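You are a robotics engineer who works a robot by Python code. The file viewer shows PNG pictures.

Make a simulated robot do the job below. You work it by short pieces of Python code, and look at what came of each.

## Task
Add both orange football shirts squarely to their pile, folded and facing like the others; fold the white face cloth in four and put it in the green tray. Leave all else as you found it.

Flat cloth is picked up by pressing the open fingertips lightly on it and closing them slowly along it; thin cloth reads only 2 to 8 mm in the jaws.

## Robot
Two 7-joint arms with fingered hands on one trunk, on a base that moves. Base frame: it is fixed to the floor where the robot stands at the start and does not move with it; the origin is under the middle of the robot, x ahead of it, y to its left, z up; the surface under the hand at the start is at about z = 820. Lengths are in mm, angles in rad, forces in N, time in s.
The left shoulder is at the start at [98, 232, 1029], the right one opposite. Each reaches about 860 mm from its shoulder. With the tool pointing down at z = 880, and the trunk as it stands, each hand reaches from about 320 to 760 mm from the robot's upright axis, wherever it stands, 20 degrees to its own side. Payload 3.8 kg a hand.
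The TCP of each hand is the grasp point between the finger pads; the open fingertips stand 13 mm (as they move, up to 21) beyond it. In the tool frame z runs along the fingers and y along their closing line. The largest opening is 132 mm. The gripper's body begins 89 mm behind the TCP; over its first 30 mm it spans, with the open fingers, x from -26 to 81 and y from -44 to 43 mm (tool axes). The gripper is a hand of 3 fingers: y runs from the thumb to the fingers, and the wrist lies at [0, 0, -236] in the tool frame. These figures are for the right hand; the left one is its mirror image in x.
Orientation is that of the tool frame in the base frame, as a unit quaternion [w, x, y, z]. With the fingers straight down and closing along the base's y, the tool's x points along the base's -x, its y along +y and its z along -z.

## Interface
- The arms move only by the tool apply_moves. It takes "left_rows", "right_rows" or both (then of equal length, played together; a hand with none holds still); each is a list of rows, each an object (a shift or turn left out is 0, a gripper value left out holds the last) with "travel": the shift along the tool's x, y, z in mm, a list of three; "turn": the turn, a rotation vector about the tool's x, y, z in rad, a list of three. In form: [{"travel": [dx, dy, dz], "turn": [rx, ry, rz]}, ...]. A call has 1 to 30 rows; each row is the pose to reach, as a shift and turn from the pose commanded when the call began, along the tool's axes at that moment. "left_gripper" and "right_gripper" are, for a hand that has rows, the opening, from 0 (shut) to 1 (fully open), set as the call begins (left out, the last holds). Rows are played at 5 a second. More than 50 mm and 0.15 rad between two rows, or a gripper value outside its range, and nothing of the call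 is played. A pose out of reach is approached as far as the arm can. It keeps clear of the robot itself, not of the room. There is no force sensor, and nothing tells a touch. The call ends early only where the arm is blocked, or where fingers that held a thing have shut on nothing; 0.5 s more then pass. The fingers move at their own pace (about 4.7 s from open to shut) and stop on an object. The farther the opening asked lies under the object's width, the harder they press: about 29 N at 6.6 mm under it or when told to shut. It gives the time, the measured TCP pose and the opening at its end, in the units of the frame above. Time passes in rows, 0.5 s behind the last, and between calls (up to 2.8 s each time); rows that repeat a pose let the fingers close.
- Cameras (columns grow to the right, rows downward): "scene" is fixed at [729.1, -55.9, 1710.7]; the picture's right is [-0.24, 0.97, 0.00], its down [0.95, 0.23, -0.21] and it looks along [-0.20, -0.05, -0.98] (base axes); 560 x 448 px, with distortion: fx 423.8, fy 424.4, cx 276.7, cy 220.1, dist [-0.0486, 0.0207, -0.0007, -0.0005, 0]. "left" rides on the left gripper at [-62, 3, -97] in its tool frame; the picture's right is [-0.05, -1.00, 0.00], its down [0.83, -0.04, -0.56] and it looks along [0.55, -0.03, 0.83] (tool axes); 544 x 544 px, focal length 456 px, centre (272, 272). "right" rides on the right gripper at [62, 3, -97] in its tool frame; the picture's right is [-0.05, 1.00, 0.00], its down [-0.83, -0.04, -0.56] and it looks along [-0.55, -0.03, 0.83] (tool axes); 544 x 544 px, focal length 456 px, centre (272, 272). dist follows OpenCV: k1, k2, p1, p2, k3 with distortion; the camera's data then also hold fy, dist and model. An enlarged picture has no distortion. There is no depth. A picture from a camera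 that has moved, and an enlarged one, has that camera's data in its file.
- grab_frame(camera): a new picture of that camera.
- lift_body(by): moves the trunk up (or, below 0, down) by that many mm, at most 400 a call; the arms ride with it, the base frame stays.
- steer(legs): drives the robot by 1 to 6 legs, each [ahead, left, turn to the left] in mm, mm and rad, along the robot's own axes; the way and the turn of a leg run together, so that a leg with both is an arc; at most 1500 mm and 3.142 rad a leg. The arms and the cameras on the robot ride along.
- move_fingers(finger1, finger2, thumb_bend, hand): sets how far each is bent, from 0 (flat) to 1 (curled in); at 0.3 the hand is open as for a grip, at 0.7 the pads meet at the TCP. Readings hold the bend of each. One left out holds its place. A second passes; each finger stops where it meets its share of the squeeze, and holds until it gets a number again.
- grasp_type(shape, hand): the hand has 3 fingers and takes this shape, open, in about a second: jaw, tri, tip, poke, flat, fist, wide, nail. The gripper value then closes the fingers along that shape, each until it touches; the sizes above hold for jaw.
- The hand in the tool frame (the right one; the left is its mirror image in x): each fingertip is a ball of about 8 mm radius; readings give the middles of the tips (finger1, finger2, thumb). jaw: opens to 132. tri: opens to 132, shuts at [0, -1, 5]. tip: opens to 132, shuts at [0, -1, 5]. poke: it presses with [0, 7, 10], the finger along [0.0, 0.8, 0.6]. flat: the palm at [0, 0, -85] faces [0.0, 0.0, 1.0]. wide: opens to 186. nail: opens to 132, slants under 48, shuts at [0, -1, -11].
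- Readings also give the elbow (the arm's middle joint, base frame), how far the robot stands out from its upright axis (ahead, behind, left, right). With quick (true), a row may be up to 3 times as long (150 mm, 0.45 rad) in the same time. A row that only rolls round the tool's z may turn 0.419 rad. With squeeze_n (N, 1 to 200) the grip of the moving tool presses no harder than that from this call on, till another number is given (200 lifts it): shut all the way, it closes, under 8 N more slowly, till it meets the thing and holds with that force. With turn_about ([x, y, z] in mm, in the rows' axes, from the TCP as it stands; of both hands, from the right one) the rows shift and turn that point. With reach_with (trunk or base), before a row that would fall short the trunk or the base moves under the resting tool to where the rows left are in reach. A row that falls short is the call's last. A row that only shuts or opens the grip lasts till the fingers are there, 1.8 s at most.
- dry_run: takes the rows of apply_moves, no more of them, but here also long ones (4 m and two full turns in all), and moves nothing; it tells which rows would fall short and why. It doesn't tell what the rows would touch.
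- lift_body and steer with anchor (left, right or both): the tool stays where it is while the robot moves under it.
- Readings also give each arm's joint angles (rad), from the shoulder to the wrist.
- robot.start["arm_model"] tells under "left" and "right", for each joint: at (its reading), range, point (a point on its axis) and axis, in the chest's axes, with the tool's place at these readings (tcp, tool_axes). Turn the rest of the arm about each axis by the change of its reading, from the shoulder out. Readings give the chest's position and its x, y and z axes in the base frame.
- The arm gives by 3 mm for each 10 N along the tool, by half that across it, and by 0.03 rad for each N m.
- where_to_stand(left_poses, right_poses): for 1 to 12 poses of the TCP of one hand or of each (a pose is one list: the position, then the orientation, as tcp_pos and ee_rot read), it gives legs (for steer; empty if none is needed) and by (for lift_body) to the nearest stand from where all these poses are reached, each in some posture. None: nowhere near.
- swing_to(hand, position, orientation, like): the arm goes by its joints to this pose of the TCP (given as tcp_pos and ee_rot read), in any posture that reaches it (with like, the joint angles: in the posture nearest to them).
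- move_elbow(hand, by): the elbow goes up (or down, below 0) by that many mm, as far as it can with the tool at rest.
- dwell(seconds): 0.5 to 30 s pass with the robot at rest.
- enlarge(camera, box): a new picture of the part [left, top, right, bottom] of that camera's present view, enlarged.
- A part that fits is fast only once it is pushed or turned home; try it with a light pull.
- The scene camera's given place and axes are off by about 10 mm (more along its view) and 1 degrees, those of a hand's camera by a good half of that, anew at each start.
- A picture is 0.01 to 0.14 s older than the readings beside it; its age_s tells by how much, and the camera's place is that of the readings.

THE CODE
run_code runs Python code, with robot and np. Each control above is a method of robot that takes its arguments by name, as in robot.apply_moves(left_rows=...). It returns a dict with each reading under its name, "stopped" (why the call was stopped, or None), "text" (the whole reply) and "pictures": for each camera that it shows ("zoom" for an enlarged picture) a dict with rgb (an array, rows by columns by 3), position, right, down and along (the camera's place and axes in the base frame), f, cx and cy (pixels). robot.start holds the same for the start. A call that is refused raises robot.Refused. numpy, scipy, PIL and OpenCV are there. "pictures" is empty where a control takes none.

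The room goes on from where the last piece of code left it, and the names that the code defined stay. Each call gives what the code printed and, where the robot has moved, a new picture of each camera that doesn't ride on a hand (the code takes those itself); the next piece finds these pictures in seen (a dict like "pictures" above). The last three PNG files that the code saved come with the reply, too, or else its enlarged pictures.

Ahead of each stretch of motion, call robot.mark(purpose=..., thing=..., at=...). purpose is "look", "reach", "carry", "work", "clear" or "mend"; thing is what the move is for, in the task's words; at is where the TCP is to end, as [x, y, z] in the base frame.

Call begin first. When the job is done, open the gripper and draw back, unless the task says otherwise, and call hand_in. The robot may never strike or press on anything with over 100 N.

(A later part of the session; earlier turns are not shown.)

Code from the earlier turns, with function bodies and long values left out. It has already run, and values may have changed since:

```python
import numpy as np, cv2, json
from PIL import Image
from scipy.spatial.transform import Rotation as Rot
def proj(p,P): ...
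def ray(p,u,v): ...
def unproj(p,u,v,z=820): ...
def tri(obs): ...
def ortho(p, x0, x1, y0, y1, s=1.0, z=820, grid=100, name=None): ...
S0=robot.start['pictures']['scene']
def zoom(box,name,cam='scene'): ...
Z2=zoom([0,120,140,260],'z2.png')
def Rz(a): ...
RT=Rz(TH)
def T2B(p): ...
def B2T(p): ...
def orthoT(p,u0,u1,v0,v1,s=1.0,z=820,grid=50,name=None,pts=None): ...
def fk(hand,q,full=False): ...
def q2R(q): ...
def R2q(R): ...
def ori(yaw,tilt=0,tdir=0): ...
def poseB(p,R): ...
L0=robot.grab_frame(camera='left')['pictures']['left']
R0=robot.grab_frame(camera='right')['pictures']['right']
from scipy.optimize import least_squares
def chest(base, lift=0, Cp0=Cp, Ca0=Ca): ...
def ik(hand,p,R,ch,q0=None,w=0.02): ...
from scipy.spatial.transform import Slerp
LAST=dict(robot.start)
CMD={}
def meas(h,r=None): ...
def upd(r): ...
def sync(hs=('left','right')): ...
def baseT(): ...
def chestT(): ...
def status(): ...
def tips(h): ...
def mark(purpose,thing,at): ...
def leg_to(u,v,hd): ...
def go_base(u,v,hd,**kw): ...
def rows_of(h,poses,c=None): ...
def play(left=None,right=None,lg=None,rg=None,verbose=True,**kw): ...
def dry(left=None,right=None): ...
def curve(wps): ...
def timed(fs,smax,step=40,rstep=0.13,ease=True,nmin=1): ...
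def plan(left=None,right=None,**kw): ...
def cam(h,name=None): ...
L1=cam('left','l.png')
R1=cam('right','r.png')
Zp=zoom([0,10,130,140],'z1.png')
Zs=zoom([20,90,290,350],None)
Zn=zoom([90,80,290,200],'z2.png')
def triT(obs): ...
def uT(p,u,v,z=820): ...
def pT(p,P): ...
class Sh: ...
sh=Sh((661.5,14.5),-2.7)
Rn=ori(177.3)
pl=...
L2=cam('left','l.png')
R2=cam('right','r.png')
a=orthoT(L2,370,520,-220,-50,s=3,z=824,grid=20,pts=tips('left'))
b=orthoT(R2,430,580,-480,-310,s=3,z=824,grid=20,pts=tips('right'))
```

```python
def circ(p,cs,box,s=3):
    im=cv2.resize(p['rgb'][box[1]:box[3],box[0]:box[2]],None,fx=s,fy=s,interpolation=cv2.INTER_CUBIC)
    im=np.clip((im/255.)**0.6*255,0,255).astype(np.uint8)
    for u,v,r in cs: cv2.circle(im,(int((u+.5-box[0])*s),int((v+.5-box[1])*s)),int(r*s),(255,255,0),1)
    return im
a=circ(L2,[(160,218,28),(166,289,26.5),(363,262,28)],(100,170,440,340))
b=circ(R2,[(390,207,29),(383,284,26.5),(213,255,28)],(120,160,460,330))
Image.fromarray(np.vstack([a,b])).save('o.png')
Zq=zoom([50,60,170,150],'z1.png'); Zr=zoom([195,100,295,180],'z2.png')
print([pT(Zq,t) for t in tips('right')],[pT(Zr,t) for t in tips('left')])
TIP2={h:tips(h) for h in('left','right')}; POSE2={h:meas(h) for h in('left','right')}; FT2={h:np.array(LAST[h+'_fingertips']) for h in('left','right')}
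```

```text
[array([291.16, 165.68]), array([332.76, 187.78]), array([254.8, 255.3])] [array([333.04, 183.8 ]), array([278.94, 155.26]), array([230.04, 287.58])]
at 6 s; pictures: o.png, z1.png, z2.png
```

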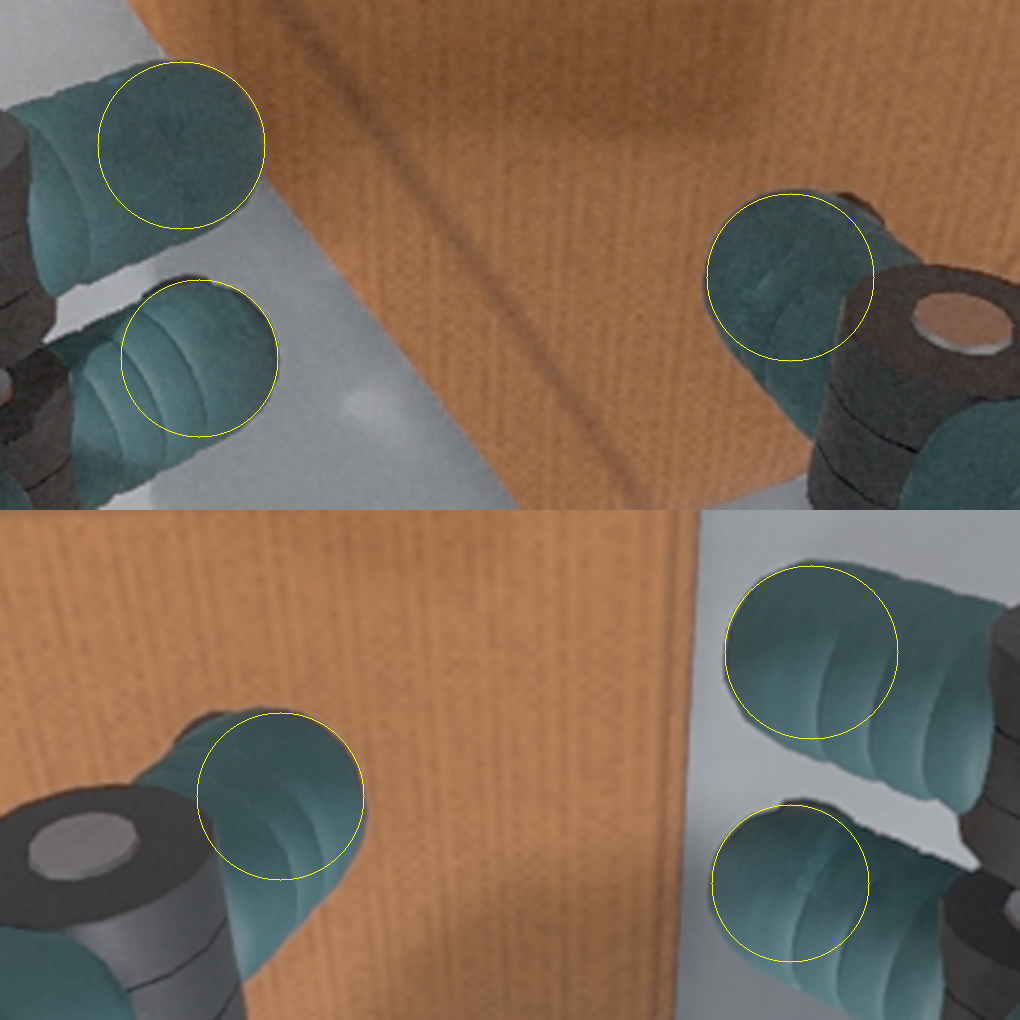

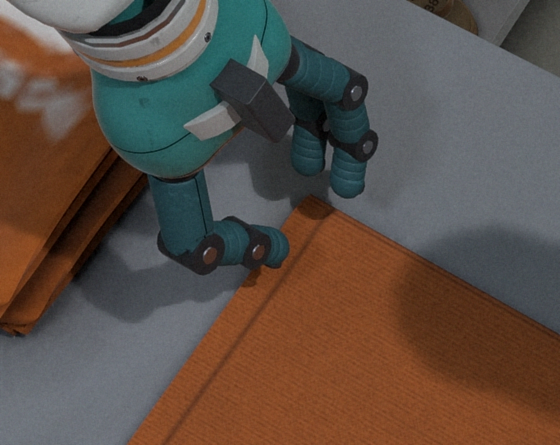

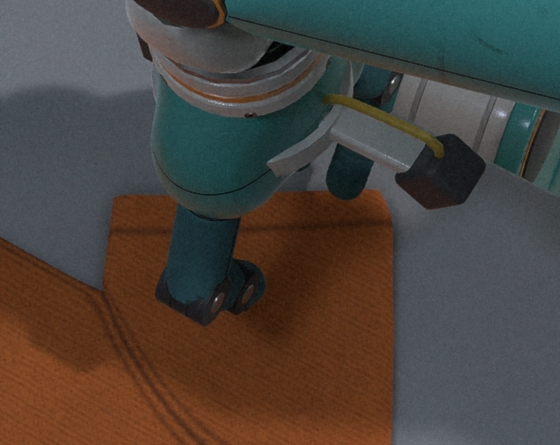

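```python
CAL={k:np.zeros(6) for k in('scene','left','right')}
def corr(p,c):
    q=dict(p); M=np.stack([p['right'],p['down'],p['along']],1)
    q['position']=p['position']+M@c[:3]; M=M@Rot.from_rotvec(np.radians(c[3:])).as_matrix()
    q['right'],q['down'],q['along']=M.T; return q
# tips at pose 1 (right hand)
tipR1=np.array([[563.98,-539.24,943.47],[587.78,-539.23,943.43]])
tipL1=np.array([[500.32,-43.61,990.18],[475.71,-43.57,990.24]])
fixed=[('scene',Zq,TIP2['right'][0],(308,160),5),('scene',Zq,TIP2['right'][1],(348,182),5),('scene',Zq,TIP2['right'][2],(273,248),5),
('scene',Zr,TIP2['left'][0],(346,182),5),('scene',Zp,tipR1[0],(147,245),6),('scene',Zp,tipR1[1],(126,277),6),
('scene',Zn,tipL1[0],(465,265),5),('scene',Zn,tipL1[1],(483,236),5),
('left',L2,TIP2['left'][0],(160,218),4),('left',L2,TIP2['left'][1],(166,289),4),('left',L2,TIP2['left'][2],(363,262),7),
('right',R2,TIP2['right'][0],(390,207),4),('right',R2,TIP2['right'][1],(383,284),4),('right',R2,TIP2['right'][2],(213,255),7)]
zs=lambda u,v:tuple(pT(Zs,[u,v,820]))
feats={'hemN':[('scene',Zq,(307,195)),('right',R2,(356,97))],
'pitN':[('scene',Zr,(104,291)),('left',L1,(352,110)),('right',R2,(336,535))],
'cuffL':[('scene',Zr,(113,197)),('left',L1,(365,173)),('left',L2,(288,356)),('right',R2,(400,526))],
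'hemF':[('scene',Z2,(148,319)),('right',R1,(520,426))],
'pitF':[('scene',Zs,zs(819,-181)),('right',R0,(256,454))],
'slF':[('scene',Zs,zs(915,-111)),('right',R0,(320,526))],
'cuffF':[('scene',Zs,zs(855,-200)),('right',R0,(233,479))],
'corner':[('scene',S0,(424,201)),('left',L0,(180,66))],
'cR':[('scene',Zp,(42,321)),('right',R1,(221,235))],'cL':[('scene',Zp,(164,394)),('right',R1,(425,237))]}
fn=list(feats); X0=np.array([B2T(tri([(p,)+uv for c,p,uv in feats[k]])[0]) for k in fn])
pics=[L0,L1,L2,R0,R1,R2]
def res(x):
    C={'scene':x[:6],'left':x[6:12],'right':x[12:18]}; z0=x[18]; D=x[19:37].reshape(6,3); X=x[37:].reshape(-1,3); r=[]
    r+=list(x[:3]/[7,7,12])+list(x[3:6]/0.7)+list(x[6:9]/4)+list(x[9:12]/0.4)+list(x[12:15]/4)+list(x[15:18]/0.4)+[(z0-824)/4]+list(D.ravel()/1.5)
    for c,p,P,uv,s in fixed: r+=list((pT(corr(p,C[c]),P)-uv)/s)
    for k,P in zip(fn,X):
        for c,p,uv in feats[k]:
            d=next((D[i] for i,q in enumerate(pics) if q is p),0)
            r+=list((pT(corr(p,C[c]),P+d)-uv)/1.5)
        if k not in('cR','cL'): r.append((P[2]-(z0-(4 if k=='corner' else 0)))/1.0)
    return np.array(r)
s=least_squares(res,np.r_[np.zeros(18),824,np.zeros(18),X0.ravel()])
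x=s.x; print(s.cost,x[:6],x[6:12],x[12:18],'z0',x[18]); print(x[19:37].reshape(6,3))
for k,P in zip(fn,x[37:].reshape(-1,3)): print(k,P)
CAL={'scene':x[:6].copy(),'left':x[6:12].copy(),'right':x[12:18].copy()}
a=orthoT(corr(L2,CAL['left']),370,520,-220,-50,s=3,z=x[18],grid=20,pts=tips('left'))
b=orthoT(corr(R2,CAL['right']),430,580,-480,-310,s=3,z=x[18],grid=20,pts=tips('right'))
Image.fromarray(np.hstack([a,b])).save('o.png')
orthoT(corr(Zs,CAL['scene']),350,970,-500,80,s=1.5,z=x[18],name='o2.png');
```

```text
15.11022145253315 [-4.07 -0.47 -5.29 -0.18 -0.03 -0.17] [ 2.64 -0.14 -5.52  0.06  0.2   0.1 ] [-6.96  1.17 -0.38 -0.11  0.01 -0.34] z0 823.5420175284913
[[-0.31  0.02  0.07]
 [-0.33  0.85 -0.1 ]
 [ 1.07  0.29 -0.22]
 [ 0.21 -0.91  0.27]
 [-0.34  0.52 -0.35]
 [-0.63 -0.51  0.24]]
hemN [ 479.63 -433.32  823.31]
pitN [ 489.06 -167.95  822.59]
cuffL [ 452.28 -182.97  824.73]
hemF [ 810.94 -445.85  823.58]
pitF [ 825.27 -186.51  823.17]
slF [ 920.67 -111.55  823.63]
cuffF [ 861.44 -201.3   823.79]
corner [368.64 295.73 819.52]
cR [ 622.84 -649.44  850.86]
cL [ 628.45 -549.01  849.78]
at 6 s; pictures: o.png, o2.png
```

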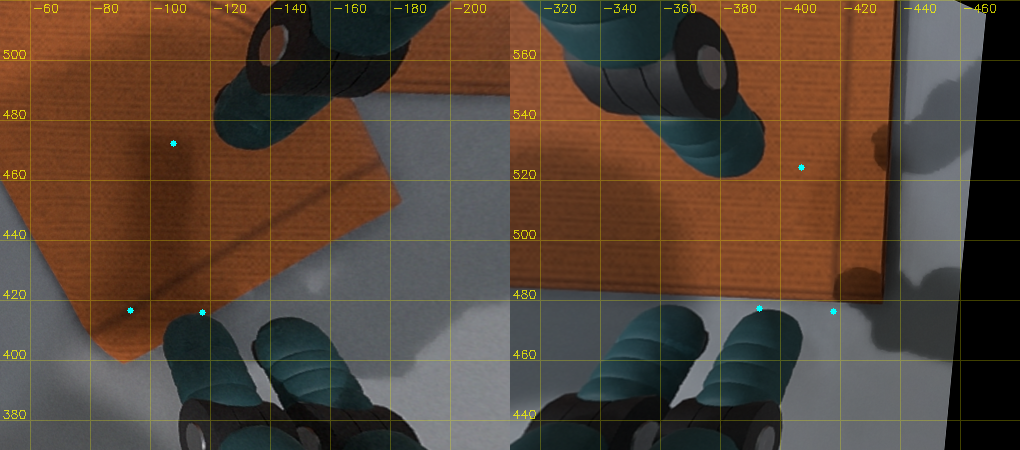

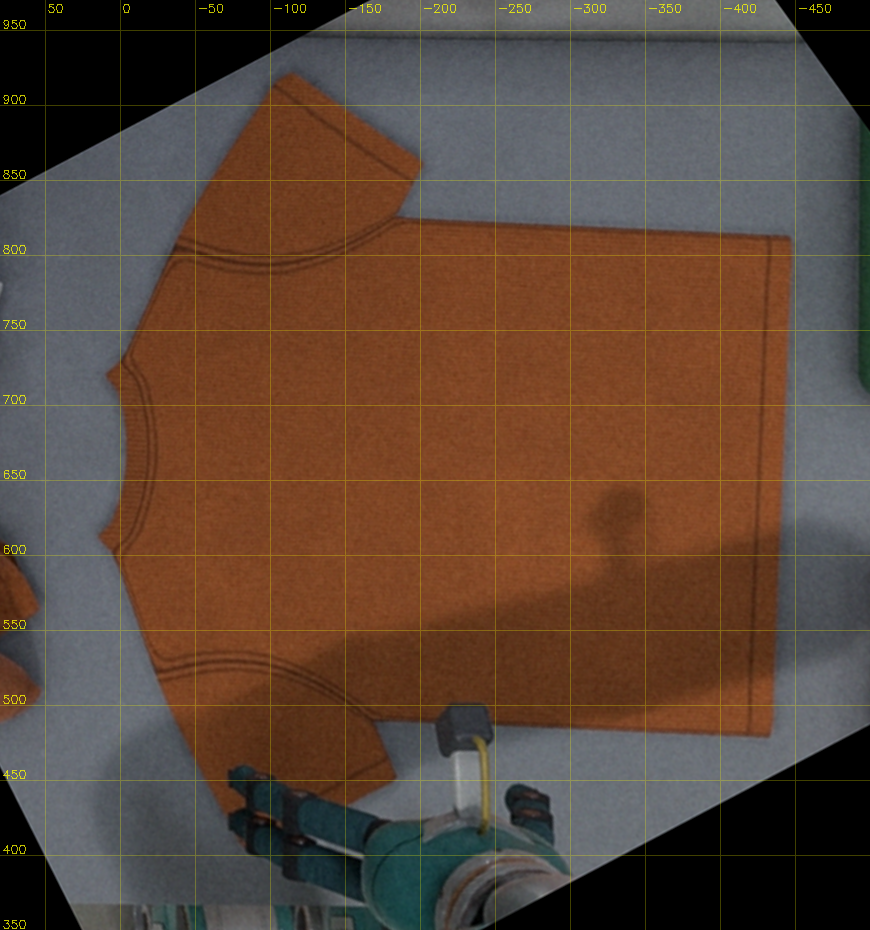

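```python
def cam(h,name=None):
    p=corr(robot.grab_frame(camera=h)['pictures'][h],CAL[h])
    if name: Image.fromarray(p['rgb']).save(name)
    return p
def zoom(box,name=None,cam='scene'):
    z=corr(robot.enlarge(camera=cam,box=[int(round(b)) for b in box])['pictures']['zoom'],CAL[cam])
    if name: Image.fromarray(z['rgb']).save(name)
    return z
def both(name='h.png'):
    a=cam('left'); b=cam('right'); Image.fromarray(np.hstack([a['rgb'],b['rgb']])).save(name); return a,b
sh=Sh((665.5,11.5),-2.6); Rn=ori(177.4)
pL=sh.P(128,-211,0); pR=sh.P(428,-139,0); print(pL,pR)
zs_=[858,845,838,835,834]
mark('reach','flat orange football shirt: near sleeve and hem',pL+[0,0,834])
play(left=[(pL+[0,0,z],Rn) for z in zs_],right=[(pR+[0,0,z],Rn) for z in zs_])
print(LAST['left_fingertips'],LAST['right_fingertips'])
L3,R3=both()
```

```text
[ 448.91 -106.8     0.  ] [ 507.23 -409.75    0.  ]
t 7.7 stopped None base [  77.5  -268.15    0.01] chest [ 131.15 -268.98 1015.9 ]
left [ 449.22 -107.96  836.9 ] err [ 0.31 -1.17  2.9 ] rot err [ 0.07  0.09 -0.18] w 40.0 bend [0.58, 0.58, 0.58] q [ 2.42  1.35 -1.68  2.38 -1.31  1.32  1.42]
right [ 508.1  -410.14  834.4 ] err [ 0.87 -0.39  0.4 ] rot err [ 0.34 -0.13 -0.27] w 29.9 bend [0.61, 0.61, 0.61] q [ 2.25  1.25 -1.52  2.16  1.79 -1.41 -1.71]
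[[-11.4, 27.3, 5.0], [12.6, 26.8, 4.7], [0.5, -29.1, 3.7]] [[12.4, 23.0, 5.9], [-12.3, 23.2, 4.7], [-0.7, -24.4, 4.1]]
at 8 s; pictures: scene, h.png
```

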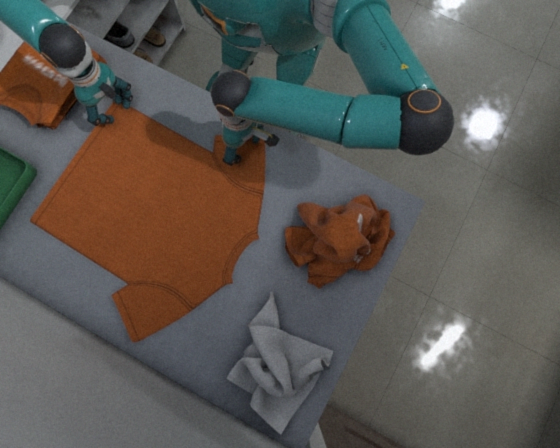

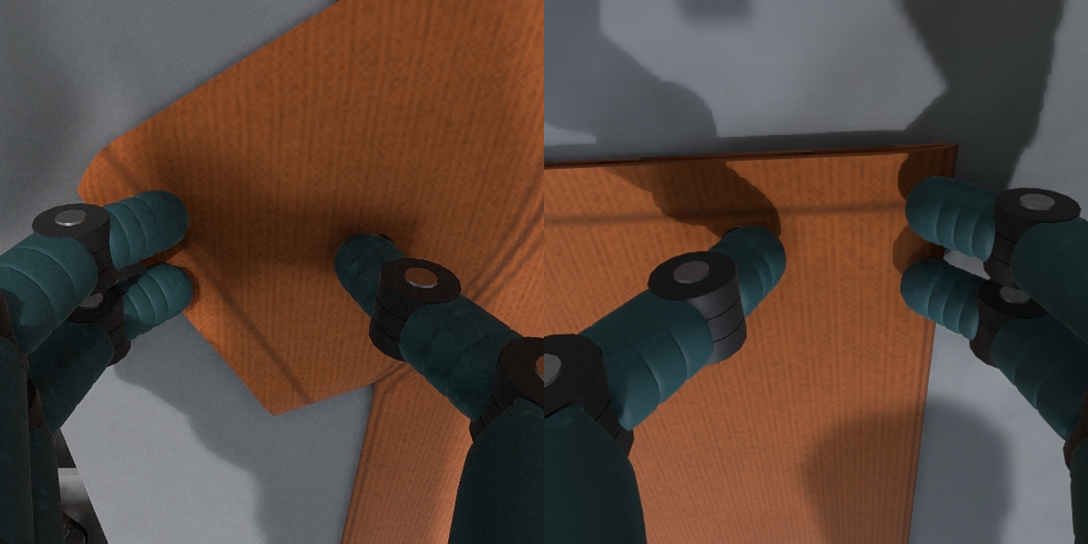

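```python
L2c=corr(L2,CAL['left']); R2c=corr(R2,CAL['right'])
def match(pa,pb,mask=None,n=400):
    sift=cv2.SIFT_create(2000,contrastThreshold=0.01)
    ga=cv2.cvtColor(pa['rgb'],cv2.COLOR_RGB2GRAY); gb=cv2.cvtColor(pb['rgb'],cv2.COLOR_RGB2GRAY)
    ka,da=sift.detectAndCompute(ga,None); kb,db=sift.detectAndCompute(gb,None)
    m=cv2.BFMatcher().knnMatch(da,db,k=2); out=[]
    for a,b in m:
        if a.distance<0.75*b.distance:
            X,e=triT([(pa,)+ka[a.queryIdx].pt,(pb,)+kb[a.trainIdx].pt])
            if np.abs(e).max()<3: out.append(X)
    return np.array(out)
def sweep(pa,pb,box,zs):
    out=[]
    for z in zs:
        a=orthoT(pa,*box,s=3,z=z,grid=0).astype(float).sum(2); b=orthoT(pb,*box,s=3,z=z,grid=0).astype(float).sum(2)
        a-=cv2.GaussianBlur(a,(0,0),8); b-=cv2.GaussianBlur(b,(0,0),8)
        out.append((a*b).sum()/np.sqrt((a*a).sum()*(b*b).sum()))
    return np.array(out)
print(triT([(L2c,288,356),(L3,274,414)]),triT([(L2c,132,152),(L3,78,190)]))
print(triT([(R2c,356,97),(R3,414,145)]),triT([(R2c,352,149),(R3,408,207)]))
zz=np.arange(812,832,1.)
print(sweep(R2c,R3,(490,515,-440,-415),zz)); print(sweep(L2c,L3,(435,460,-185,-130),zz))
```

```text
(array([ 453.31, -181.89,  825.16]), [array([-0.5, -0.1]), array([0.6, 0.2])]) (array([400.25, -90.51, 825.49]), [array([0.8, 1. ]), array([-1.1, -1.2])])
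(array([ 479.34, -434.68,  826.72]), [array([ 0.1, -0.1]), array([-0.1,  0.1])]) (array([ 480.9 , -420.64,  830.81]), [array([ 0.6, -0.6]), array([-0.7,  0.6])])
[0.24 0.28 0.32 0.36 0.39 0.44 0.48 0.52 0.56 0.58 0.6  0.6  0.62 0.65 0.68 0.7  0.71 0.71 0.7  0.67]
[0.11 0.16 0.22 0.28 0.33 0.37 0.41 0.43 0.45 0.47 0.49 0.52 0.57 0.62 0.67 0.69 0.69 0.65 0.57 0.48]
at 8 s; pictures: none, as the robot has not moved
```

```python
play(right=[(pR+[0,0,831],Rn)])
print(LAST['left_fingertips'],LAST['right_fingertips'])
L4,R4=both()
```

```text
t 8.4 stopped None base [  77.52 -268.25    0.01] chest [ 131.05 -269.01 1015.9 ]
left [ 449.32 -107.94  837.2 ] err [ 0.41 -1.14  3.2 ] rot err [ 0.15  0.18 -0.18] w 39.2 bend [0.58, 0.58, 0.58] q [ 2.42  1.35 -1.68  2.38 -1.31  1.32  1.42]
right [ 508.03 -410.26  833.8 ] err [ 0.8  -0.51  2.8 ] rot err [ 0.34 -0.13 -0.27] w 30.2 bend [0.61, 0.61, 0.61] q [ 2.25  1.25 -1.52  2.17  1.79 -1.41 -1.71]
[[-11.4, 27.3, 5.0], [12.2, 28.7, 5.3], [0.5, -29.1, 3.7]] [[12.2, 21.9, 5.5], [-11.1, 21.8, 5.9], [-0.7, -24.4, 4.1]]
at 8 s; pictures: scene, h.png
```

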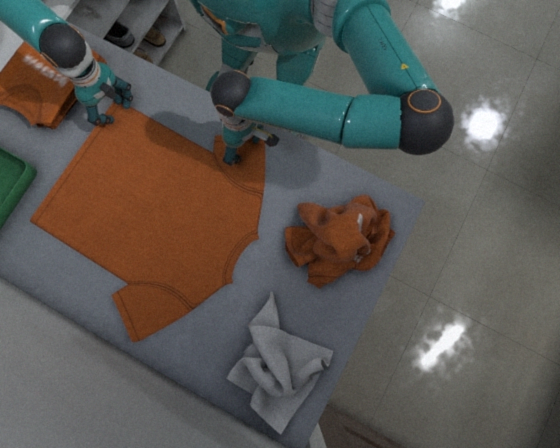

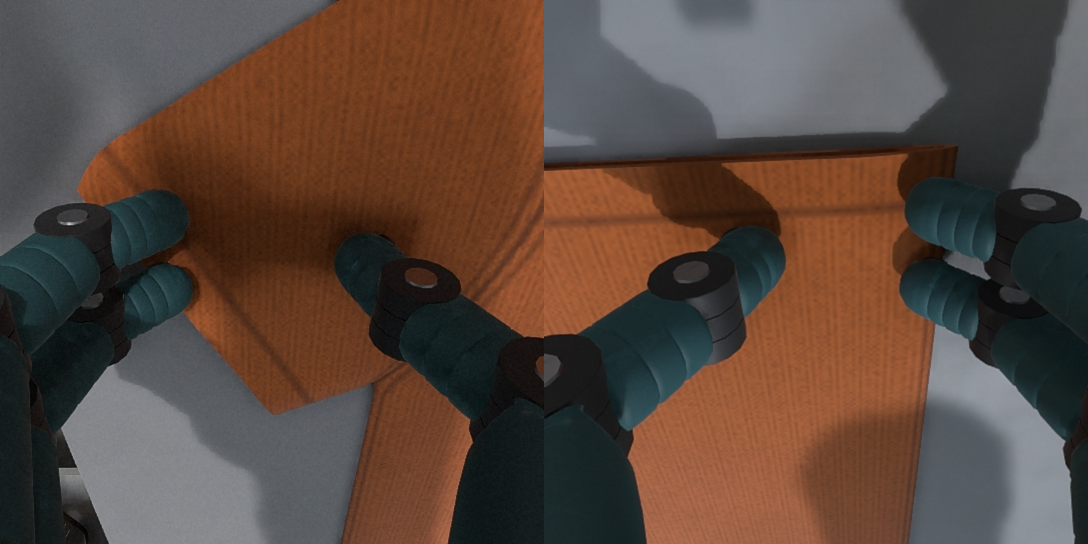

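```python
def shift(p,d,tot,n,z,R,rate=2.8): return [(p+d*min(tot,rate*(i+1))+[0,0,z],R) for i in range(n)]
mark('reach','flat orange football shirt: pinch near sleeve and hem',pL+sh.b*18+[0,0,835])
r=play(left=shift(pL,sh.b,18,8,835,Rn),right=shift(pR,sh.b,13,8,831.5,Rn),lg=0,rg=0)
print(r['text'][:300]); print(LAST['left_fingertips'],LAST['right_fingertips'])
L4,R4=both()
```

```text
t 10.5 stopped None base [  77.4  -268.18    0.01] chest [ 130.93 -268.93 1015.8 ]
left [ 466.12 -108.44  838.5 ] err [-0.77 -0.83  3.5 ] rot err [ 0.    0.   -0.18] w 0.0 bend [0.7, 0.7, 0.7] q [ 2.41  1.34 -1.68  2.32 -1.31  1.33  1.38]
right [ 520.98 -410.58  834.2 ] err [ 0.76 -0.24  2.7 ] rot err [-0.15 -0.18 -0.18] w 0.0 bend [0.71, 0.71, 0.7] q [ 2.27  1.23 -1.54  2.12  1.79 -1.41 -1.75]
time: 10.5
left_tcp_pos: [426.8, -216.5, 838.5]
left_ee_rot: [0.0, -0.598, 0.802, 0.0]
left_width: 0.0
left_shape: jaw
left_bend: [0.7, 0.7, 0.7]
left_fingertips: [[-11.1, 7.0, 5.8], [12.2, 8.2, 6.8], [0.7, -7.4, 4.4]]
left_joint angles: [2.412, 1.34, -1.679, 2.323, -1.311, 1.326, 1.375]
left_elbow:
[[-11.1, 7.0, 5.8], [12.2, 8.2, 6.8], [0.7, -7.4, 4.4]] [[11.8, 4.7, 4.6], [-11.5, 3.4, 5.8], [0.4, -7.9, 4.3]]
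at 11 s; pictures: scene, h.png
```

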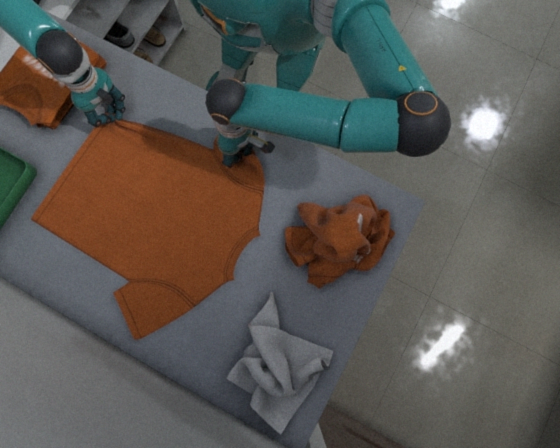

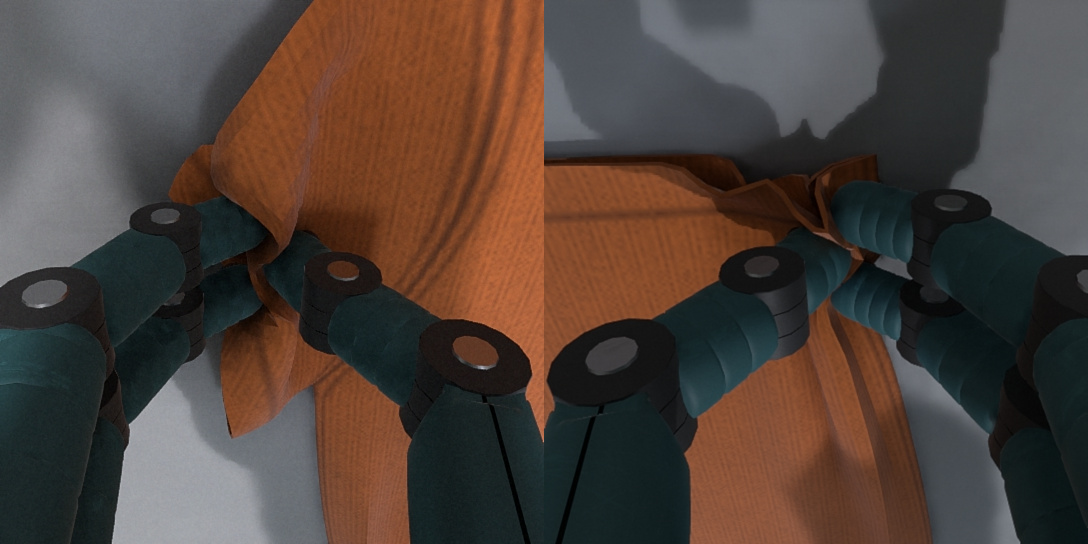

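```python
def arc(p0,p1,h,R0,R1,lift0=0.0):
    p0=np.array(p0,float);p1=np.array(p1,float); sl=Slerp([0,1],Rot.from_matrix(np.array([R0,R1])))
    def f(s):
        w=(1-np.cos(np.pi*s))/2; w=0.75*w+0.25*s
        return p0+(p1-p0)*w+[0,0,h*np.sin(np.pi*s)], sl(min(1,max(0,w))).as_matrix()
    return f
Rt=ori(177.4,15,177.4)
eL=sh.P(128,14,850); eR=sh.P(428,-38,848)
l,r_=timed([arc(CMD['left'][0],eL,70,Rn,Rt),arc(CMD['right'][0],eR,32,Rn,Rt)],1,step=22)
print(len(l)); dry(left=l,right=r_)
mark('work','flat orange football shirt: fold near side in',eL)
play(left=l,right=r_)
L4,R4=both(); Zs=zoom([20,90,290,350],'z1.png')
```

```text
15
every row is in reach
left fingertips at the last pose, as now bent (base frame): [[623.0, -261.0, 846.0], [617.0, -284.0, 846.0], [633.0, -277.0, 843.0]]
right fingertips at the last pose, as now bent (base frame): [[484.0, -558.0, 844.0], [492.0, -535.0, 844.0], [498.0, -549.0, 842.0]]
t 14.3 stopped None base [  77.43 -268.27    0.01] chest [ 131.36 -269.03 1016.3 ]
left [ 674.01 -118.03  850.4 ] err [ 0.33 -1.03  0.4 ] rot err [-0.02 -0.06  0.  ] w 0.0 bend [0.72, 0.71, 0.7] q [ 2.29  0.83 -1.68  1.05 -1.07  1.69  0.62]
right [ 609.07 -415.    848.2 ] err [ 0.95 -0.66  0.2 ] rot err [-0.03 -0.22 -0.16] w 0.0 bend [0.71, 0.72, 0.7] q [ 2.22  1.02 -1.53  1.47  2.02 -1.64 -2.17]
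at 15 s; pictures: scene, h.png, z1.png
```

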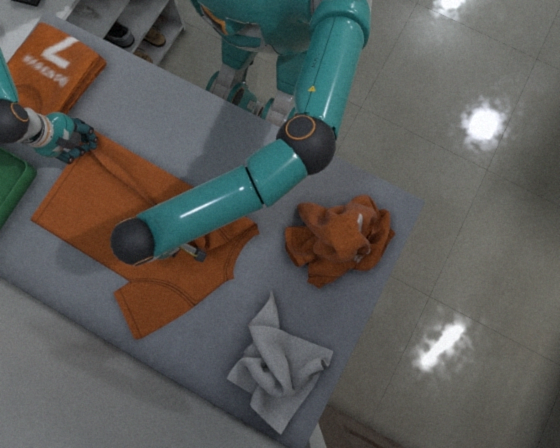

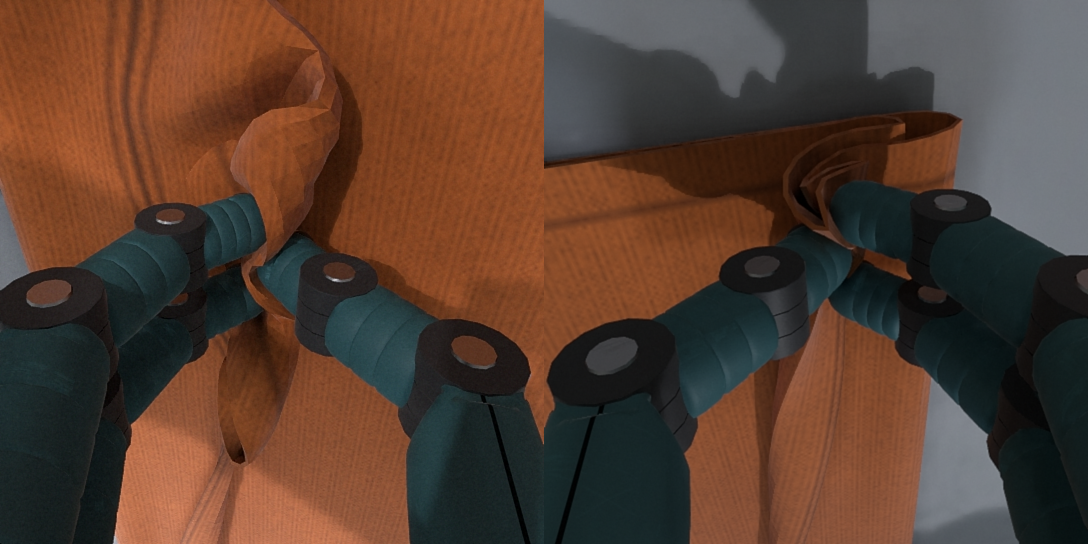

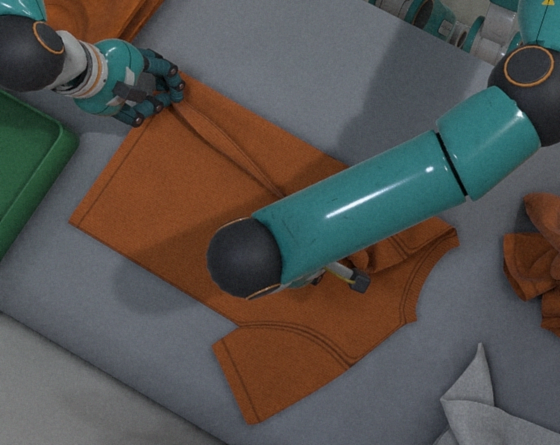

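```python
def orthoS(p,sh,a0=-40,a1=500,b0=-290,b1=290,s=1.6,z=826,grid=50,name=None,pts=None):
    # picture: right = +a, up = +b
    A,B=np.meshgrid(np.arange(a0,a1,1/s),np.arange(b1,b0,-1/s))
    P=(sh.O+A[...,None]*sh.a+B[...,None]*sh.b+[0,0,z])@RT.T
    uv=proj(p,P).astype(np.float32); im=np.ascontiguousarray(cv2.remap(p['rgb'],uv[...,0],uv[...,1],cv2.INTER_CUBIC))
    im=np.clip((im/255.)**0.75*270,0,255).astype(np.uint8); ov=im.copy()
    for a in range(int(np.ceil(a0/grid)*grid),int(a1)+1,grid):
        c=int((a-a0)*s); cv2.line(ov,(c,0),(c,im.shape[0]),(255,255,0),1); cv2.putText(im,str(a),(c+2,12),0,0.4,(255,255,0),1); cv2.putText(ov,str(a),(c+2,12),0,0.4,(255,255,0),1)
    for b in range(int(np.ceil(b0/grid)*grid),int(b1)+1,grid):
        c=int((b1-b)*s); cv2.line(ov,(0,c),(im.shape[1],c),(255,255,0),1); cv2.putText(im,str(b),(2,c-2),0,0.4,(255,255,0),1); cv2.putText(ov,str(b),(2,c-2),0,0.4,(255,255,0),1)
    im=cv2.addWeighted(im,0.78,ov,0.22,0)
    if pts is not None:
        for q in pts: a,b=sh.ab(q); cv2.circle(im,(int((a-a0)*s),int((b1-b)*s)),3,(0,255,255),-1)
    if name: Image.fromarray(im).save(name)
    return im
orthoS(Zs,sh,name='o.png');
```

```text
at 15 s; pictures: o.png
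```

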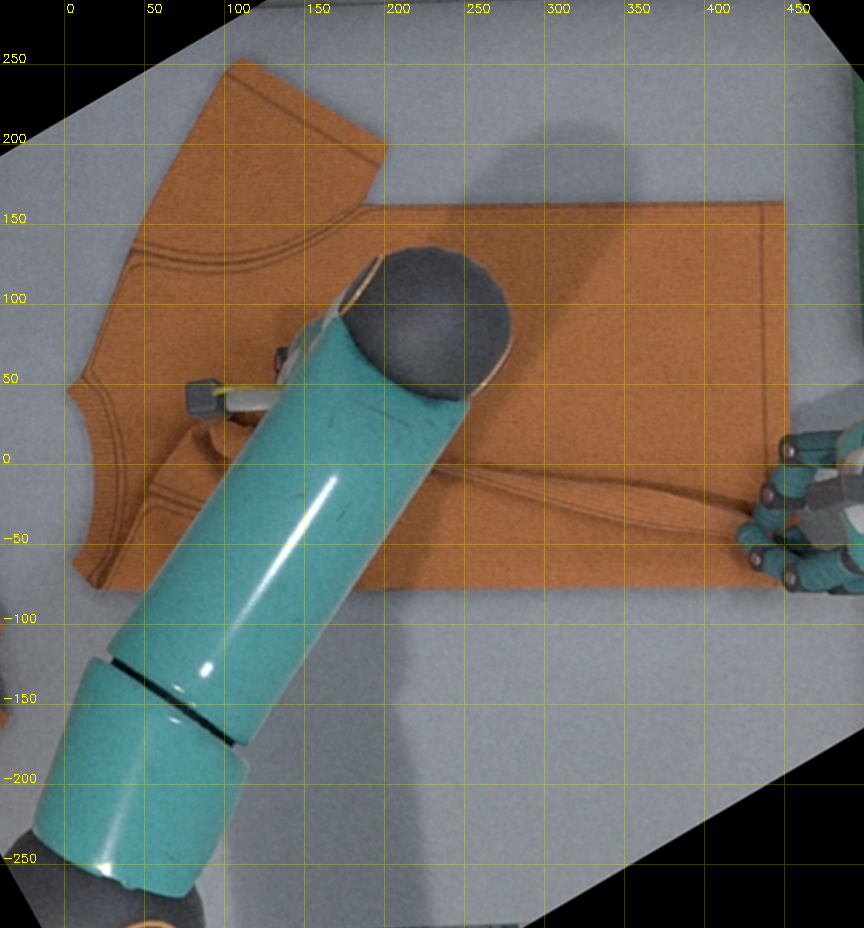

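```python
pl=plan(left=[(sh.P(128,-25,895),Rt),(sh.P(128,-85,908),Rn),(sh.P(128,-122,888),Rn),(sh.P(128,-68,893),Rn),(sh.P(128,-19,849),ori(177.4,8,177.4))],
        right=[(sh.P(428,-55,866),Rt),(sh.P(428,-80,872),Rn),(sh.P(428,-100,862),Rn),(sh.P(428,-74,865),Rn),(sh.P(428,-47,847),ori(177.4,8,177.4))],step=24)
print(len(pl['left']))
mark('mend','flat orange football shirt: set the near fold wider',sh.P(128,-19,849))
play(**pl)
L4,R4=both(); Zs=zoom([20,90,290,350]); orthoS(Zs,sh,name='o.png');
```

```text
14
t 17.7 stopped None base [  77.43 -268.27    0.01] chest [ 131.54 -268.89 1016.1 ]
left [ 640.33 -115.91  849.1 ] err [-0.38 -0.4   0.1 ] rot err [-0.16  0.02  0.11] w 0.0 bend [0.72, 0.71, 0.7] q [ 2.33  1.01 -1.69  1.44 -1.13  1.52  0.81]
right [ 599.76 -413.99  847.6 ] err [ 0.63 -0.06  0.6 ] rot err [ 0.24 -0.19 -0.25] w 0.0 bend [0.71, 0.72, 0.7] q [ 2.23  1.1  -1.52  1.66  1.93 -1.55 -2.07]
at 18 s; pictures: scene, h.png, o.png
```

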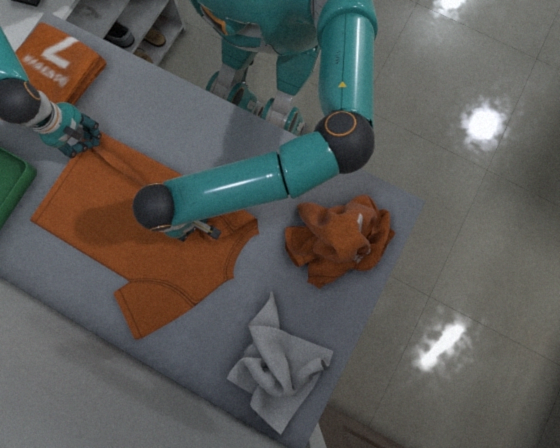

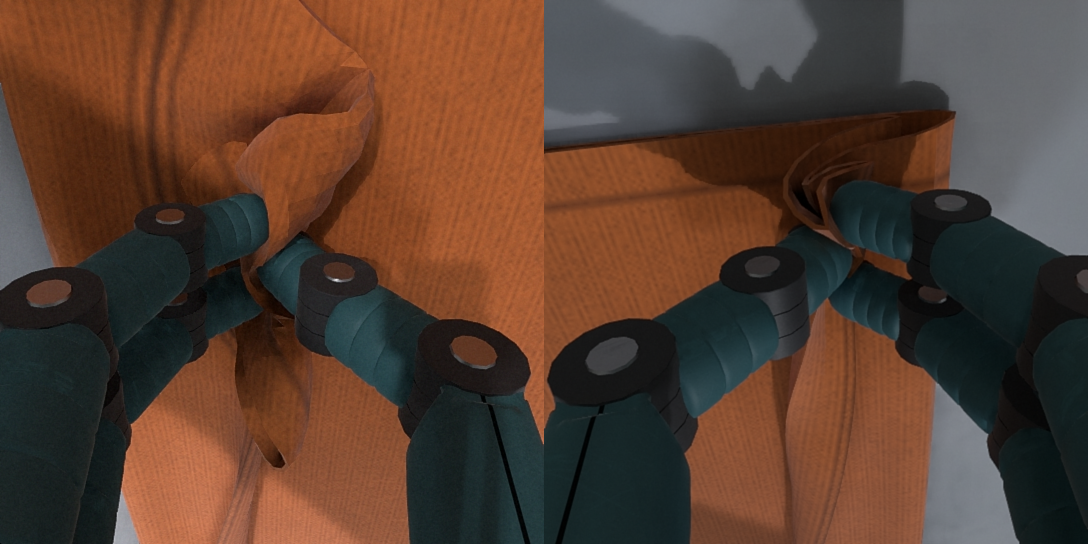

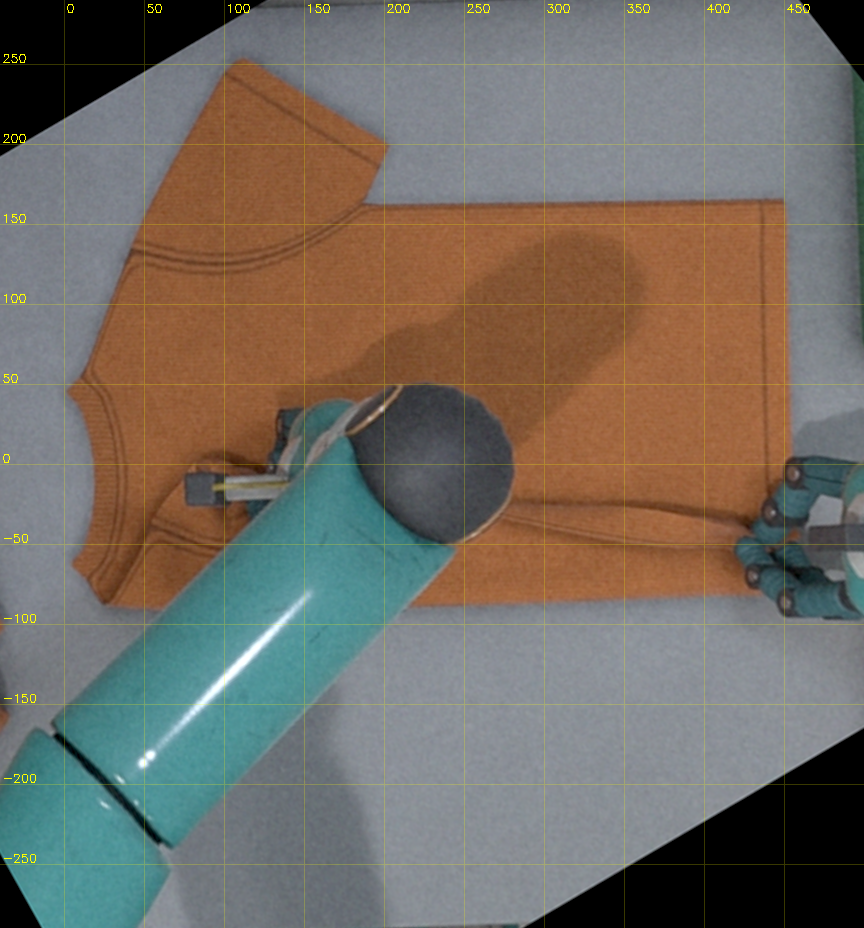

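```python
R8=ori(177.4,8,177.4)
l=[(sh.P(128,-19+d,z),R8) for d,z in((2,848),(4,847),(7,847),(12,847),(24,847),(42,847),(62,849),(80,858),(92,876),(98,890))]
r_=[(sh.P(428,-47+d,z),R8) for d,z in((2,846),(4,845),(7,845),(12,845),(22,845),(36,845),(52,848),(68,857),(82,876),(90,890))]
mark('clear','flat orange football shirt: let go of the near flap',l[-1][0])
play(left=l,right=r_,lg=30,rg=28)
L4,R4=both(); Zs=zoom([20,90,290,350]); orthoS(Zs,sh,name='o.png');
```

```text
t 20.3 stopped None base [  77.43 -268.27    0.01] chest [ 131.92 -268.79 1015.2 ]
left [ 738.32 -120.36  890.2 ] err [-0.29 -0.41  0.2 ] rot err [-0.15 -0.15  0.04] w 30.6 bend [0.61, 0.61, 0.61] q [ 2.33  0.67 -1.67  0.65 -1.14  1.74  0.42]
right [ 689.97 -418.6   890.3 ] err [ 0.93 -0.59  0.3 ] rot err [ 0.05  0.12 -0.23] w 28.1 bend [0.62, 0.61, 0.61] q [ 2.29  0.89 -1.51  1.11  1.93 -1.72 -2.37]
at 20 s; pictures: scene, h.png, o.png
```

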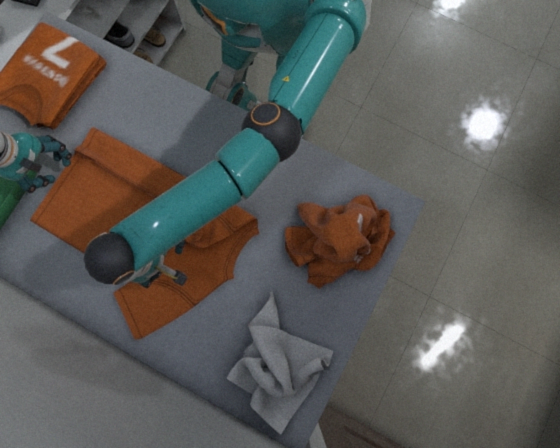

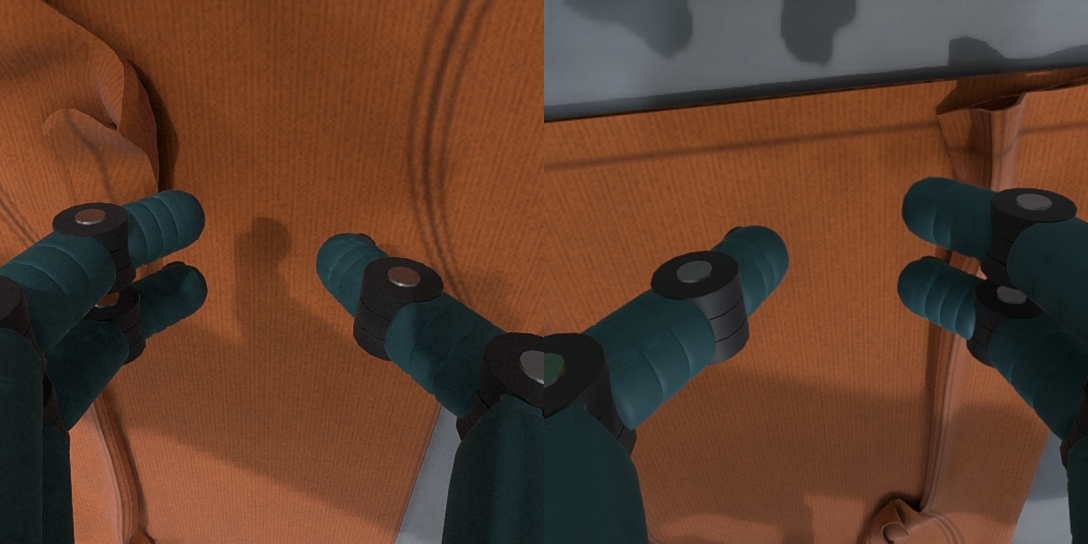

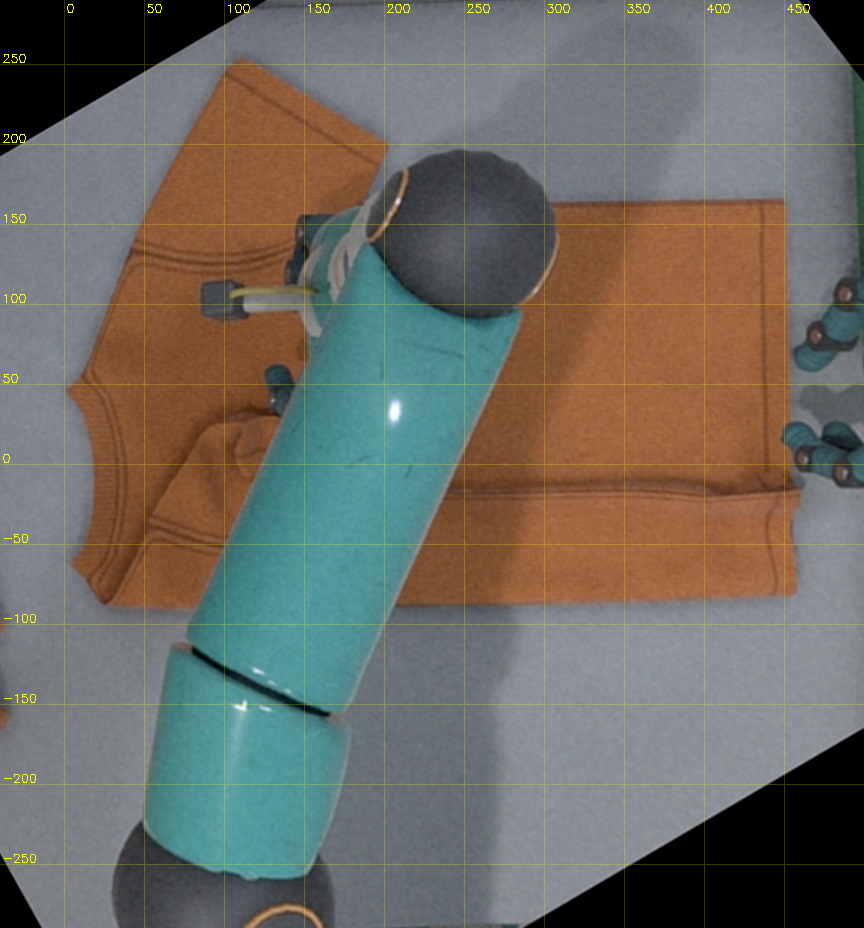

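```python
def toolpt(p,pose,u,v,xt):
    P,R=pose; o=R.T@(B2T(p['position'])-P); d=R.T@B2T(ray(p,u,v)); return o+d*(xt-o[0])/d[0]
for uv in((402,277),(541,367)): print('L thumb w30',toolpt(L4,meas('left'),*uv,-10))
for uv in((88,216),): print('L finger w30',toolpt(L4,meas('left'),*uv,-22))
for uv in((420,277),): print('L thumb w40',toolpt(L2c,POSE2['left'],*uv,-10))
R0c=corr(R0,CAL['right']); R1c=corr(R1,CAL['right'])
print('wall',uT(R0c,100,514),uT(R0c,300,533),uT(R1c,500,517))
Zw=zoom([60,300,200,412],'z1.png')
```

```text
L thumb w30 [-10.   -31.28 -16.91]
L thumb w30 [-10.   -49.56 -43.97]
L finger w30 [-22.    36.68 -16.73]
L thumb w40 [-10.   -35.72 -16.96]
wall [ 948.41 -313.77  820.  ] [ 944.01 -125.28  820.  ] [ 944.99 -428.11  820.  ]
at 20 s; pictures: z1.png
```

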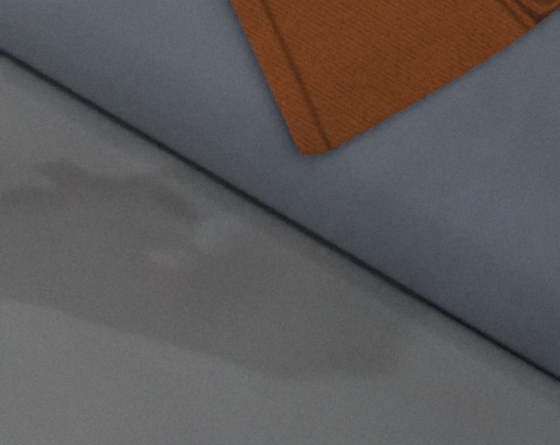

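```python
mark('reach','flat orange football shirt: far sleeve and hem',sh.P(125,208,852))
go_base(178,-268,0.5); status()
pL=sh.P(125,208,0); pR=sh.P(428,138,0); print(pL,pR)
pl=plan(left=[(pL+[0,0,852],Rn)],right=[(pR+[0,0,850],Rn)],step=15)
dry(**pl)
play(**pl,lg=32,rg=28)
L4,R4=both(); Zs=zoom([20,90,290,350]); orthoS(Zs,sh,name='o.png');
a=orthoS(L4,sh,60,220,140,290,s=3,z=824,grid=20,pts=tips('left')); b=orthoS(R4,sh,340,480,50,200,s=3,z=824,grid=20,pts=tips('right'))
Image.fromarray(np.hstack([a,b])).save('o2.png')
```

```text
t 21.8 stopped None base [ 180.01 -272.12    0.01] chest [ 234.71 -269.7  1015.2 ]
left [ 841.34 -122.65  889.8 ] err [0. 0. 0.] rot err [0. 0. 0.] w 30.6 bend [0.61, 0.61, 0.61] q [ 2.33  0.66 -1.67  0.64 -1.14  1.75  0.42]
right [ 792.26 -420.46  889.7 ] err [0. 0. 0.] rot err [0. 0. 0.] w 28.1 bend [0.62, 0.61, 0.61] q [ 2.29  0.89 -1.51  1.11  1.93 -1.72 -2.37]
[ 867.62 -122.81    0.  ] [ 783.94 -422.32    0.  ]
every row is in reach
left fingertips at the last pose, as now bent (base frame): [[794.0, -308.0, 847.0], [787.0, -331.0, 847.0], [836.0, -333.0, 848.0]]
right fingertips at the last pose, as now bent (base frame): [[635.0, -602.0, 845.0], [642.0, -579.0, 845.0], [682.0, -603.0, 846.0]]
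t 23.3 stopped None base [ 180.42 -272.12    0.01] chest [ 234.51 -269.75 1015.3 ]
left [ 867.51 -123.12  852.8 ] err [-0.11 -0.32  0.8 ] rot err [ 0.07  0.09 -0.11] w 31.7 bend [0.6, 0.61, 0.6] q [ 2.28  0.71 -1.68  0.77 -1.21  1.54  0.48]
right [ 783.67 -421.95  850.2 ] err [-0.27  0.37  0.2 ] rot err [ 0.02 -0.16 -0.02] w 28.1 bend [0.62, 0.61, 0.61] q [ 2.23  1.   -1.51  1.41  1.81 -1.52 -2.22]
at 23 s; pictures: scene, h.png, o.png, o2.png
```

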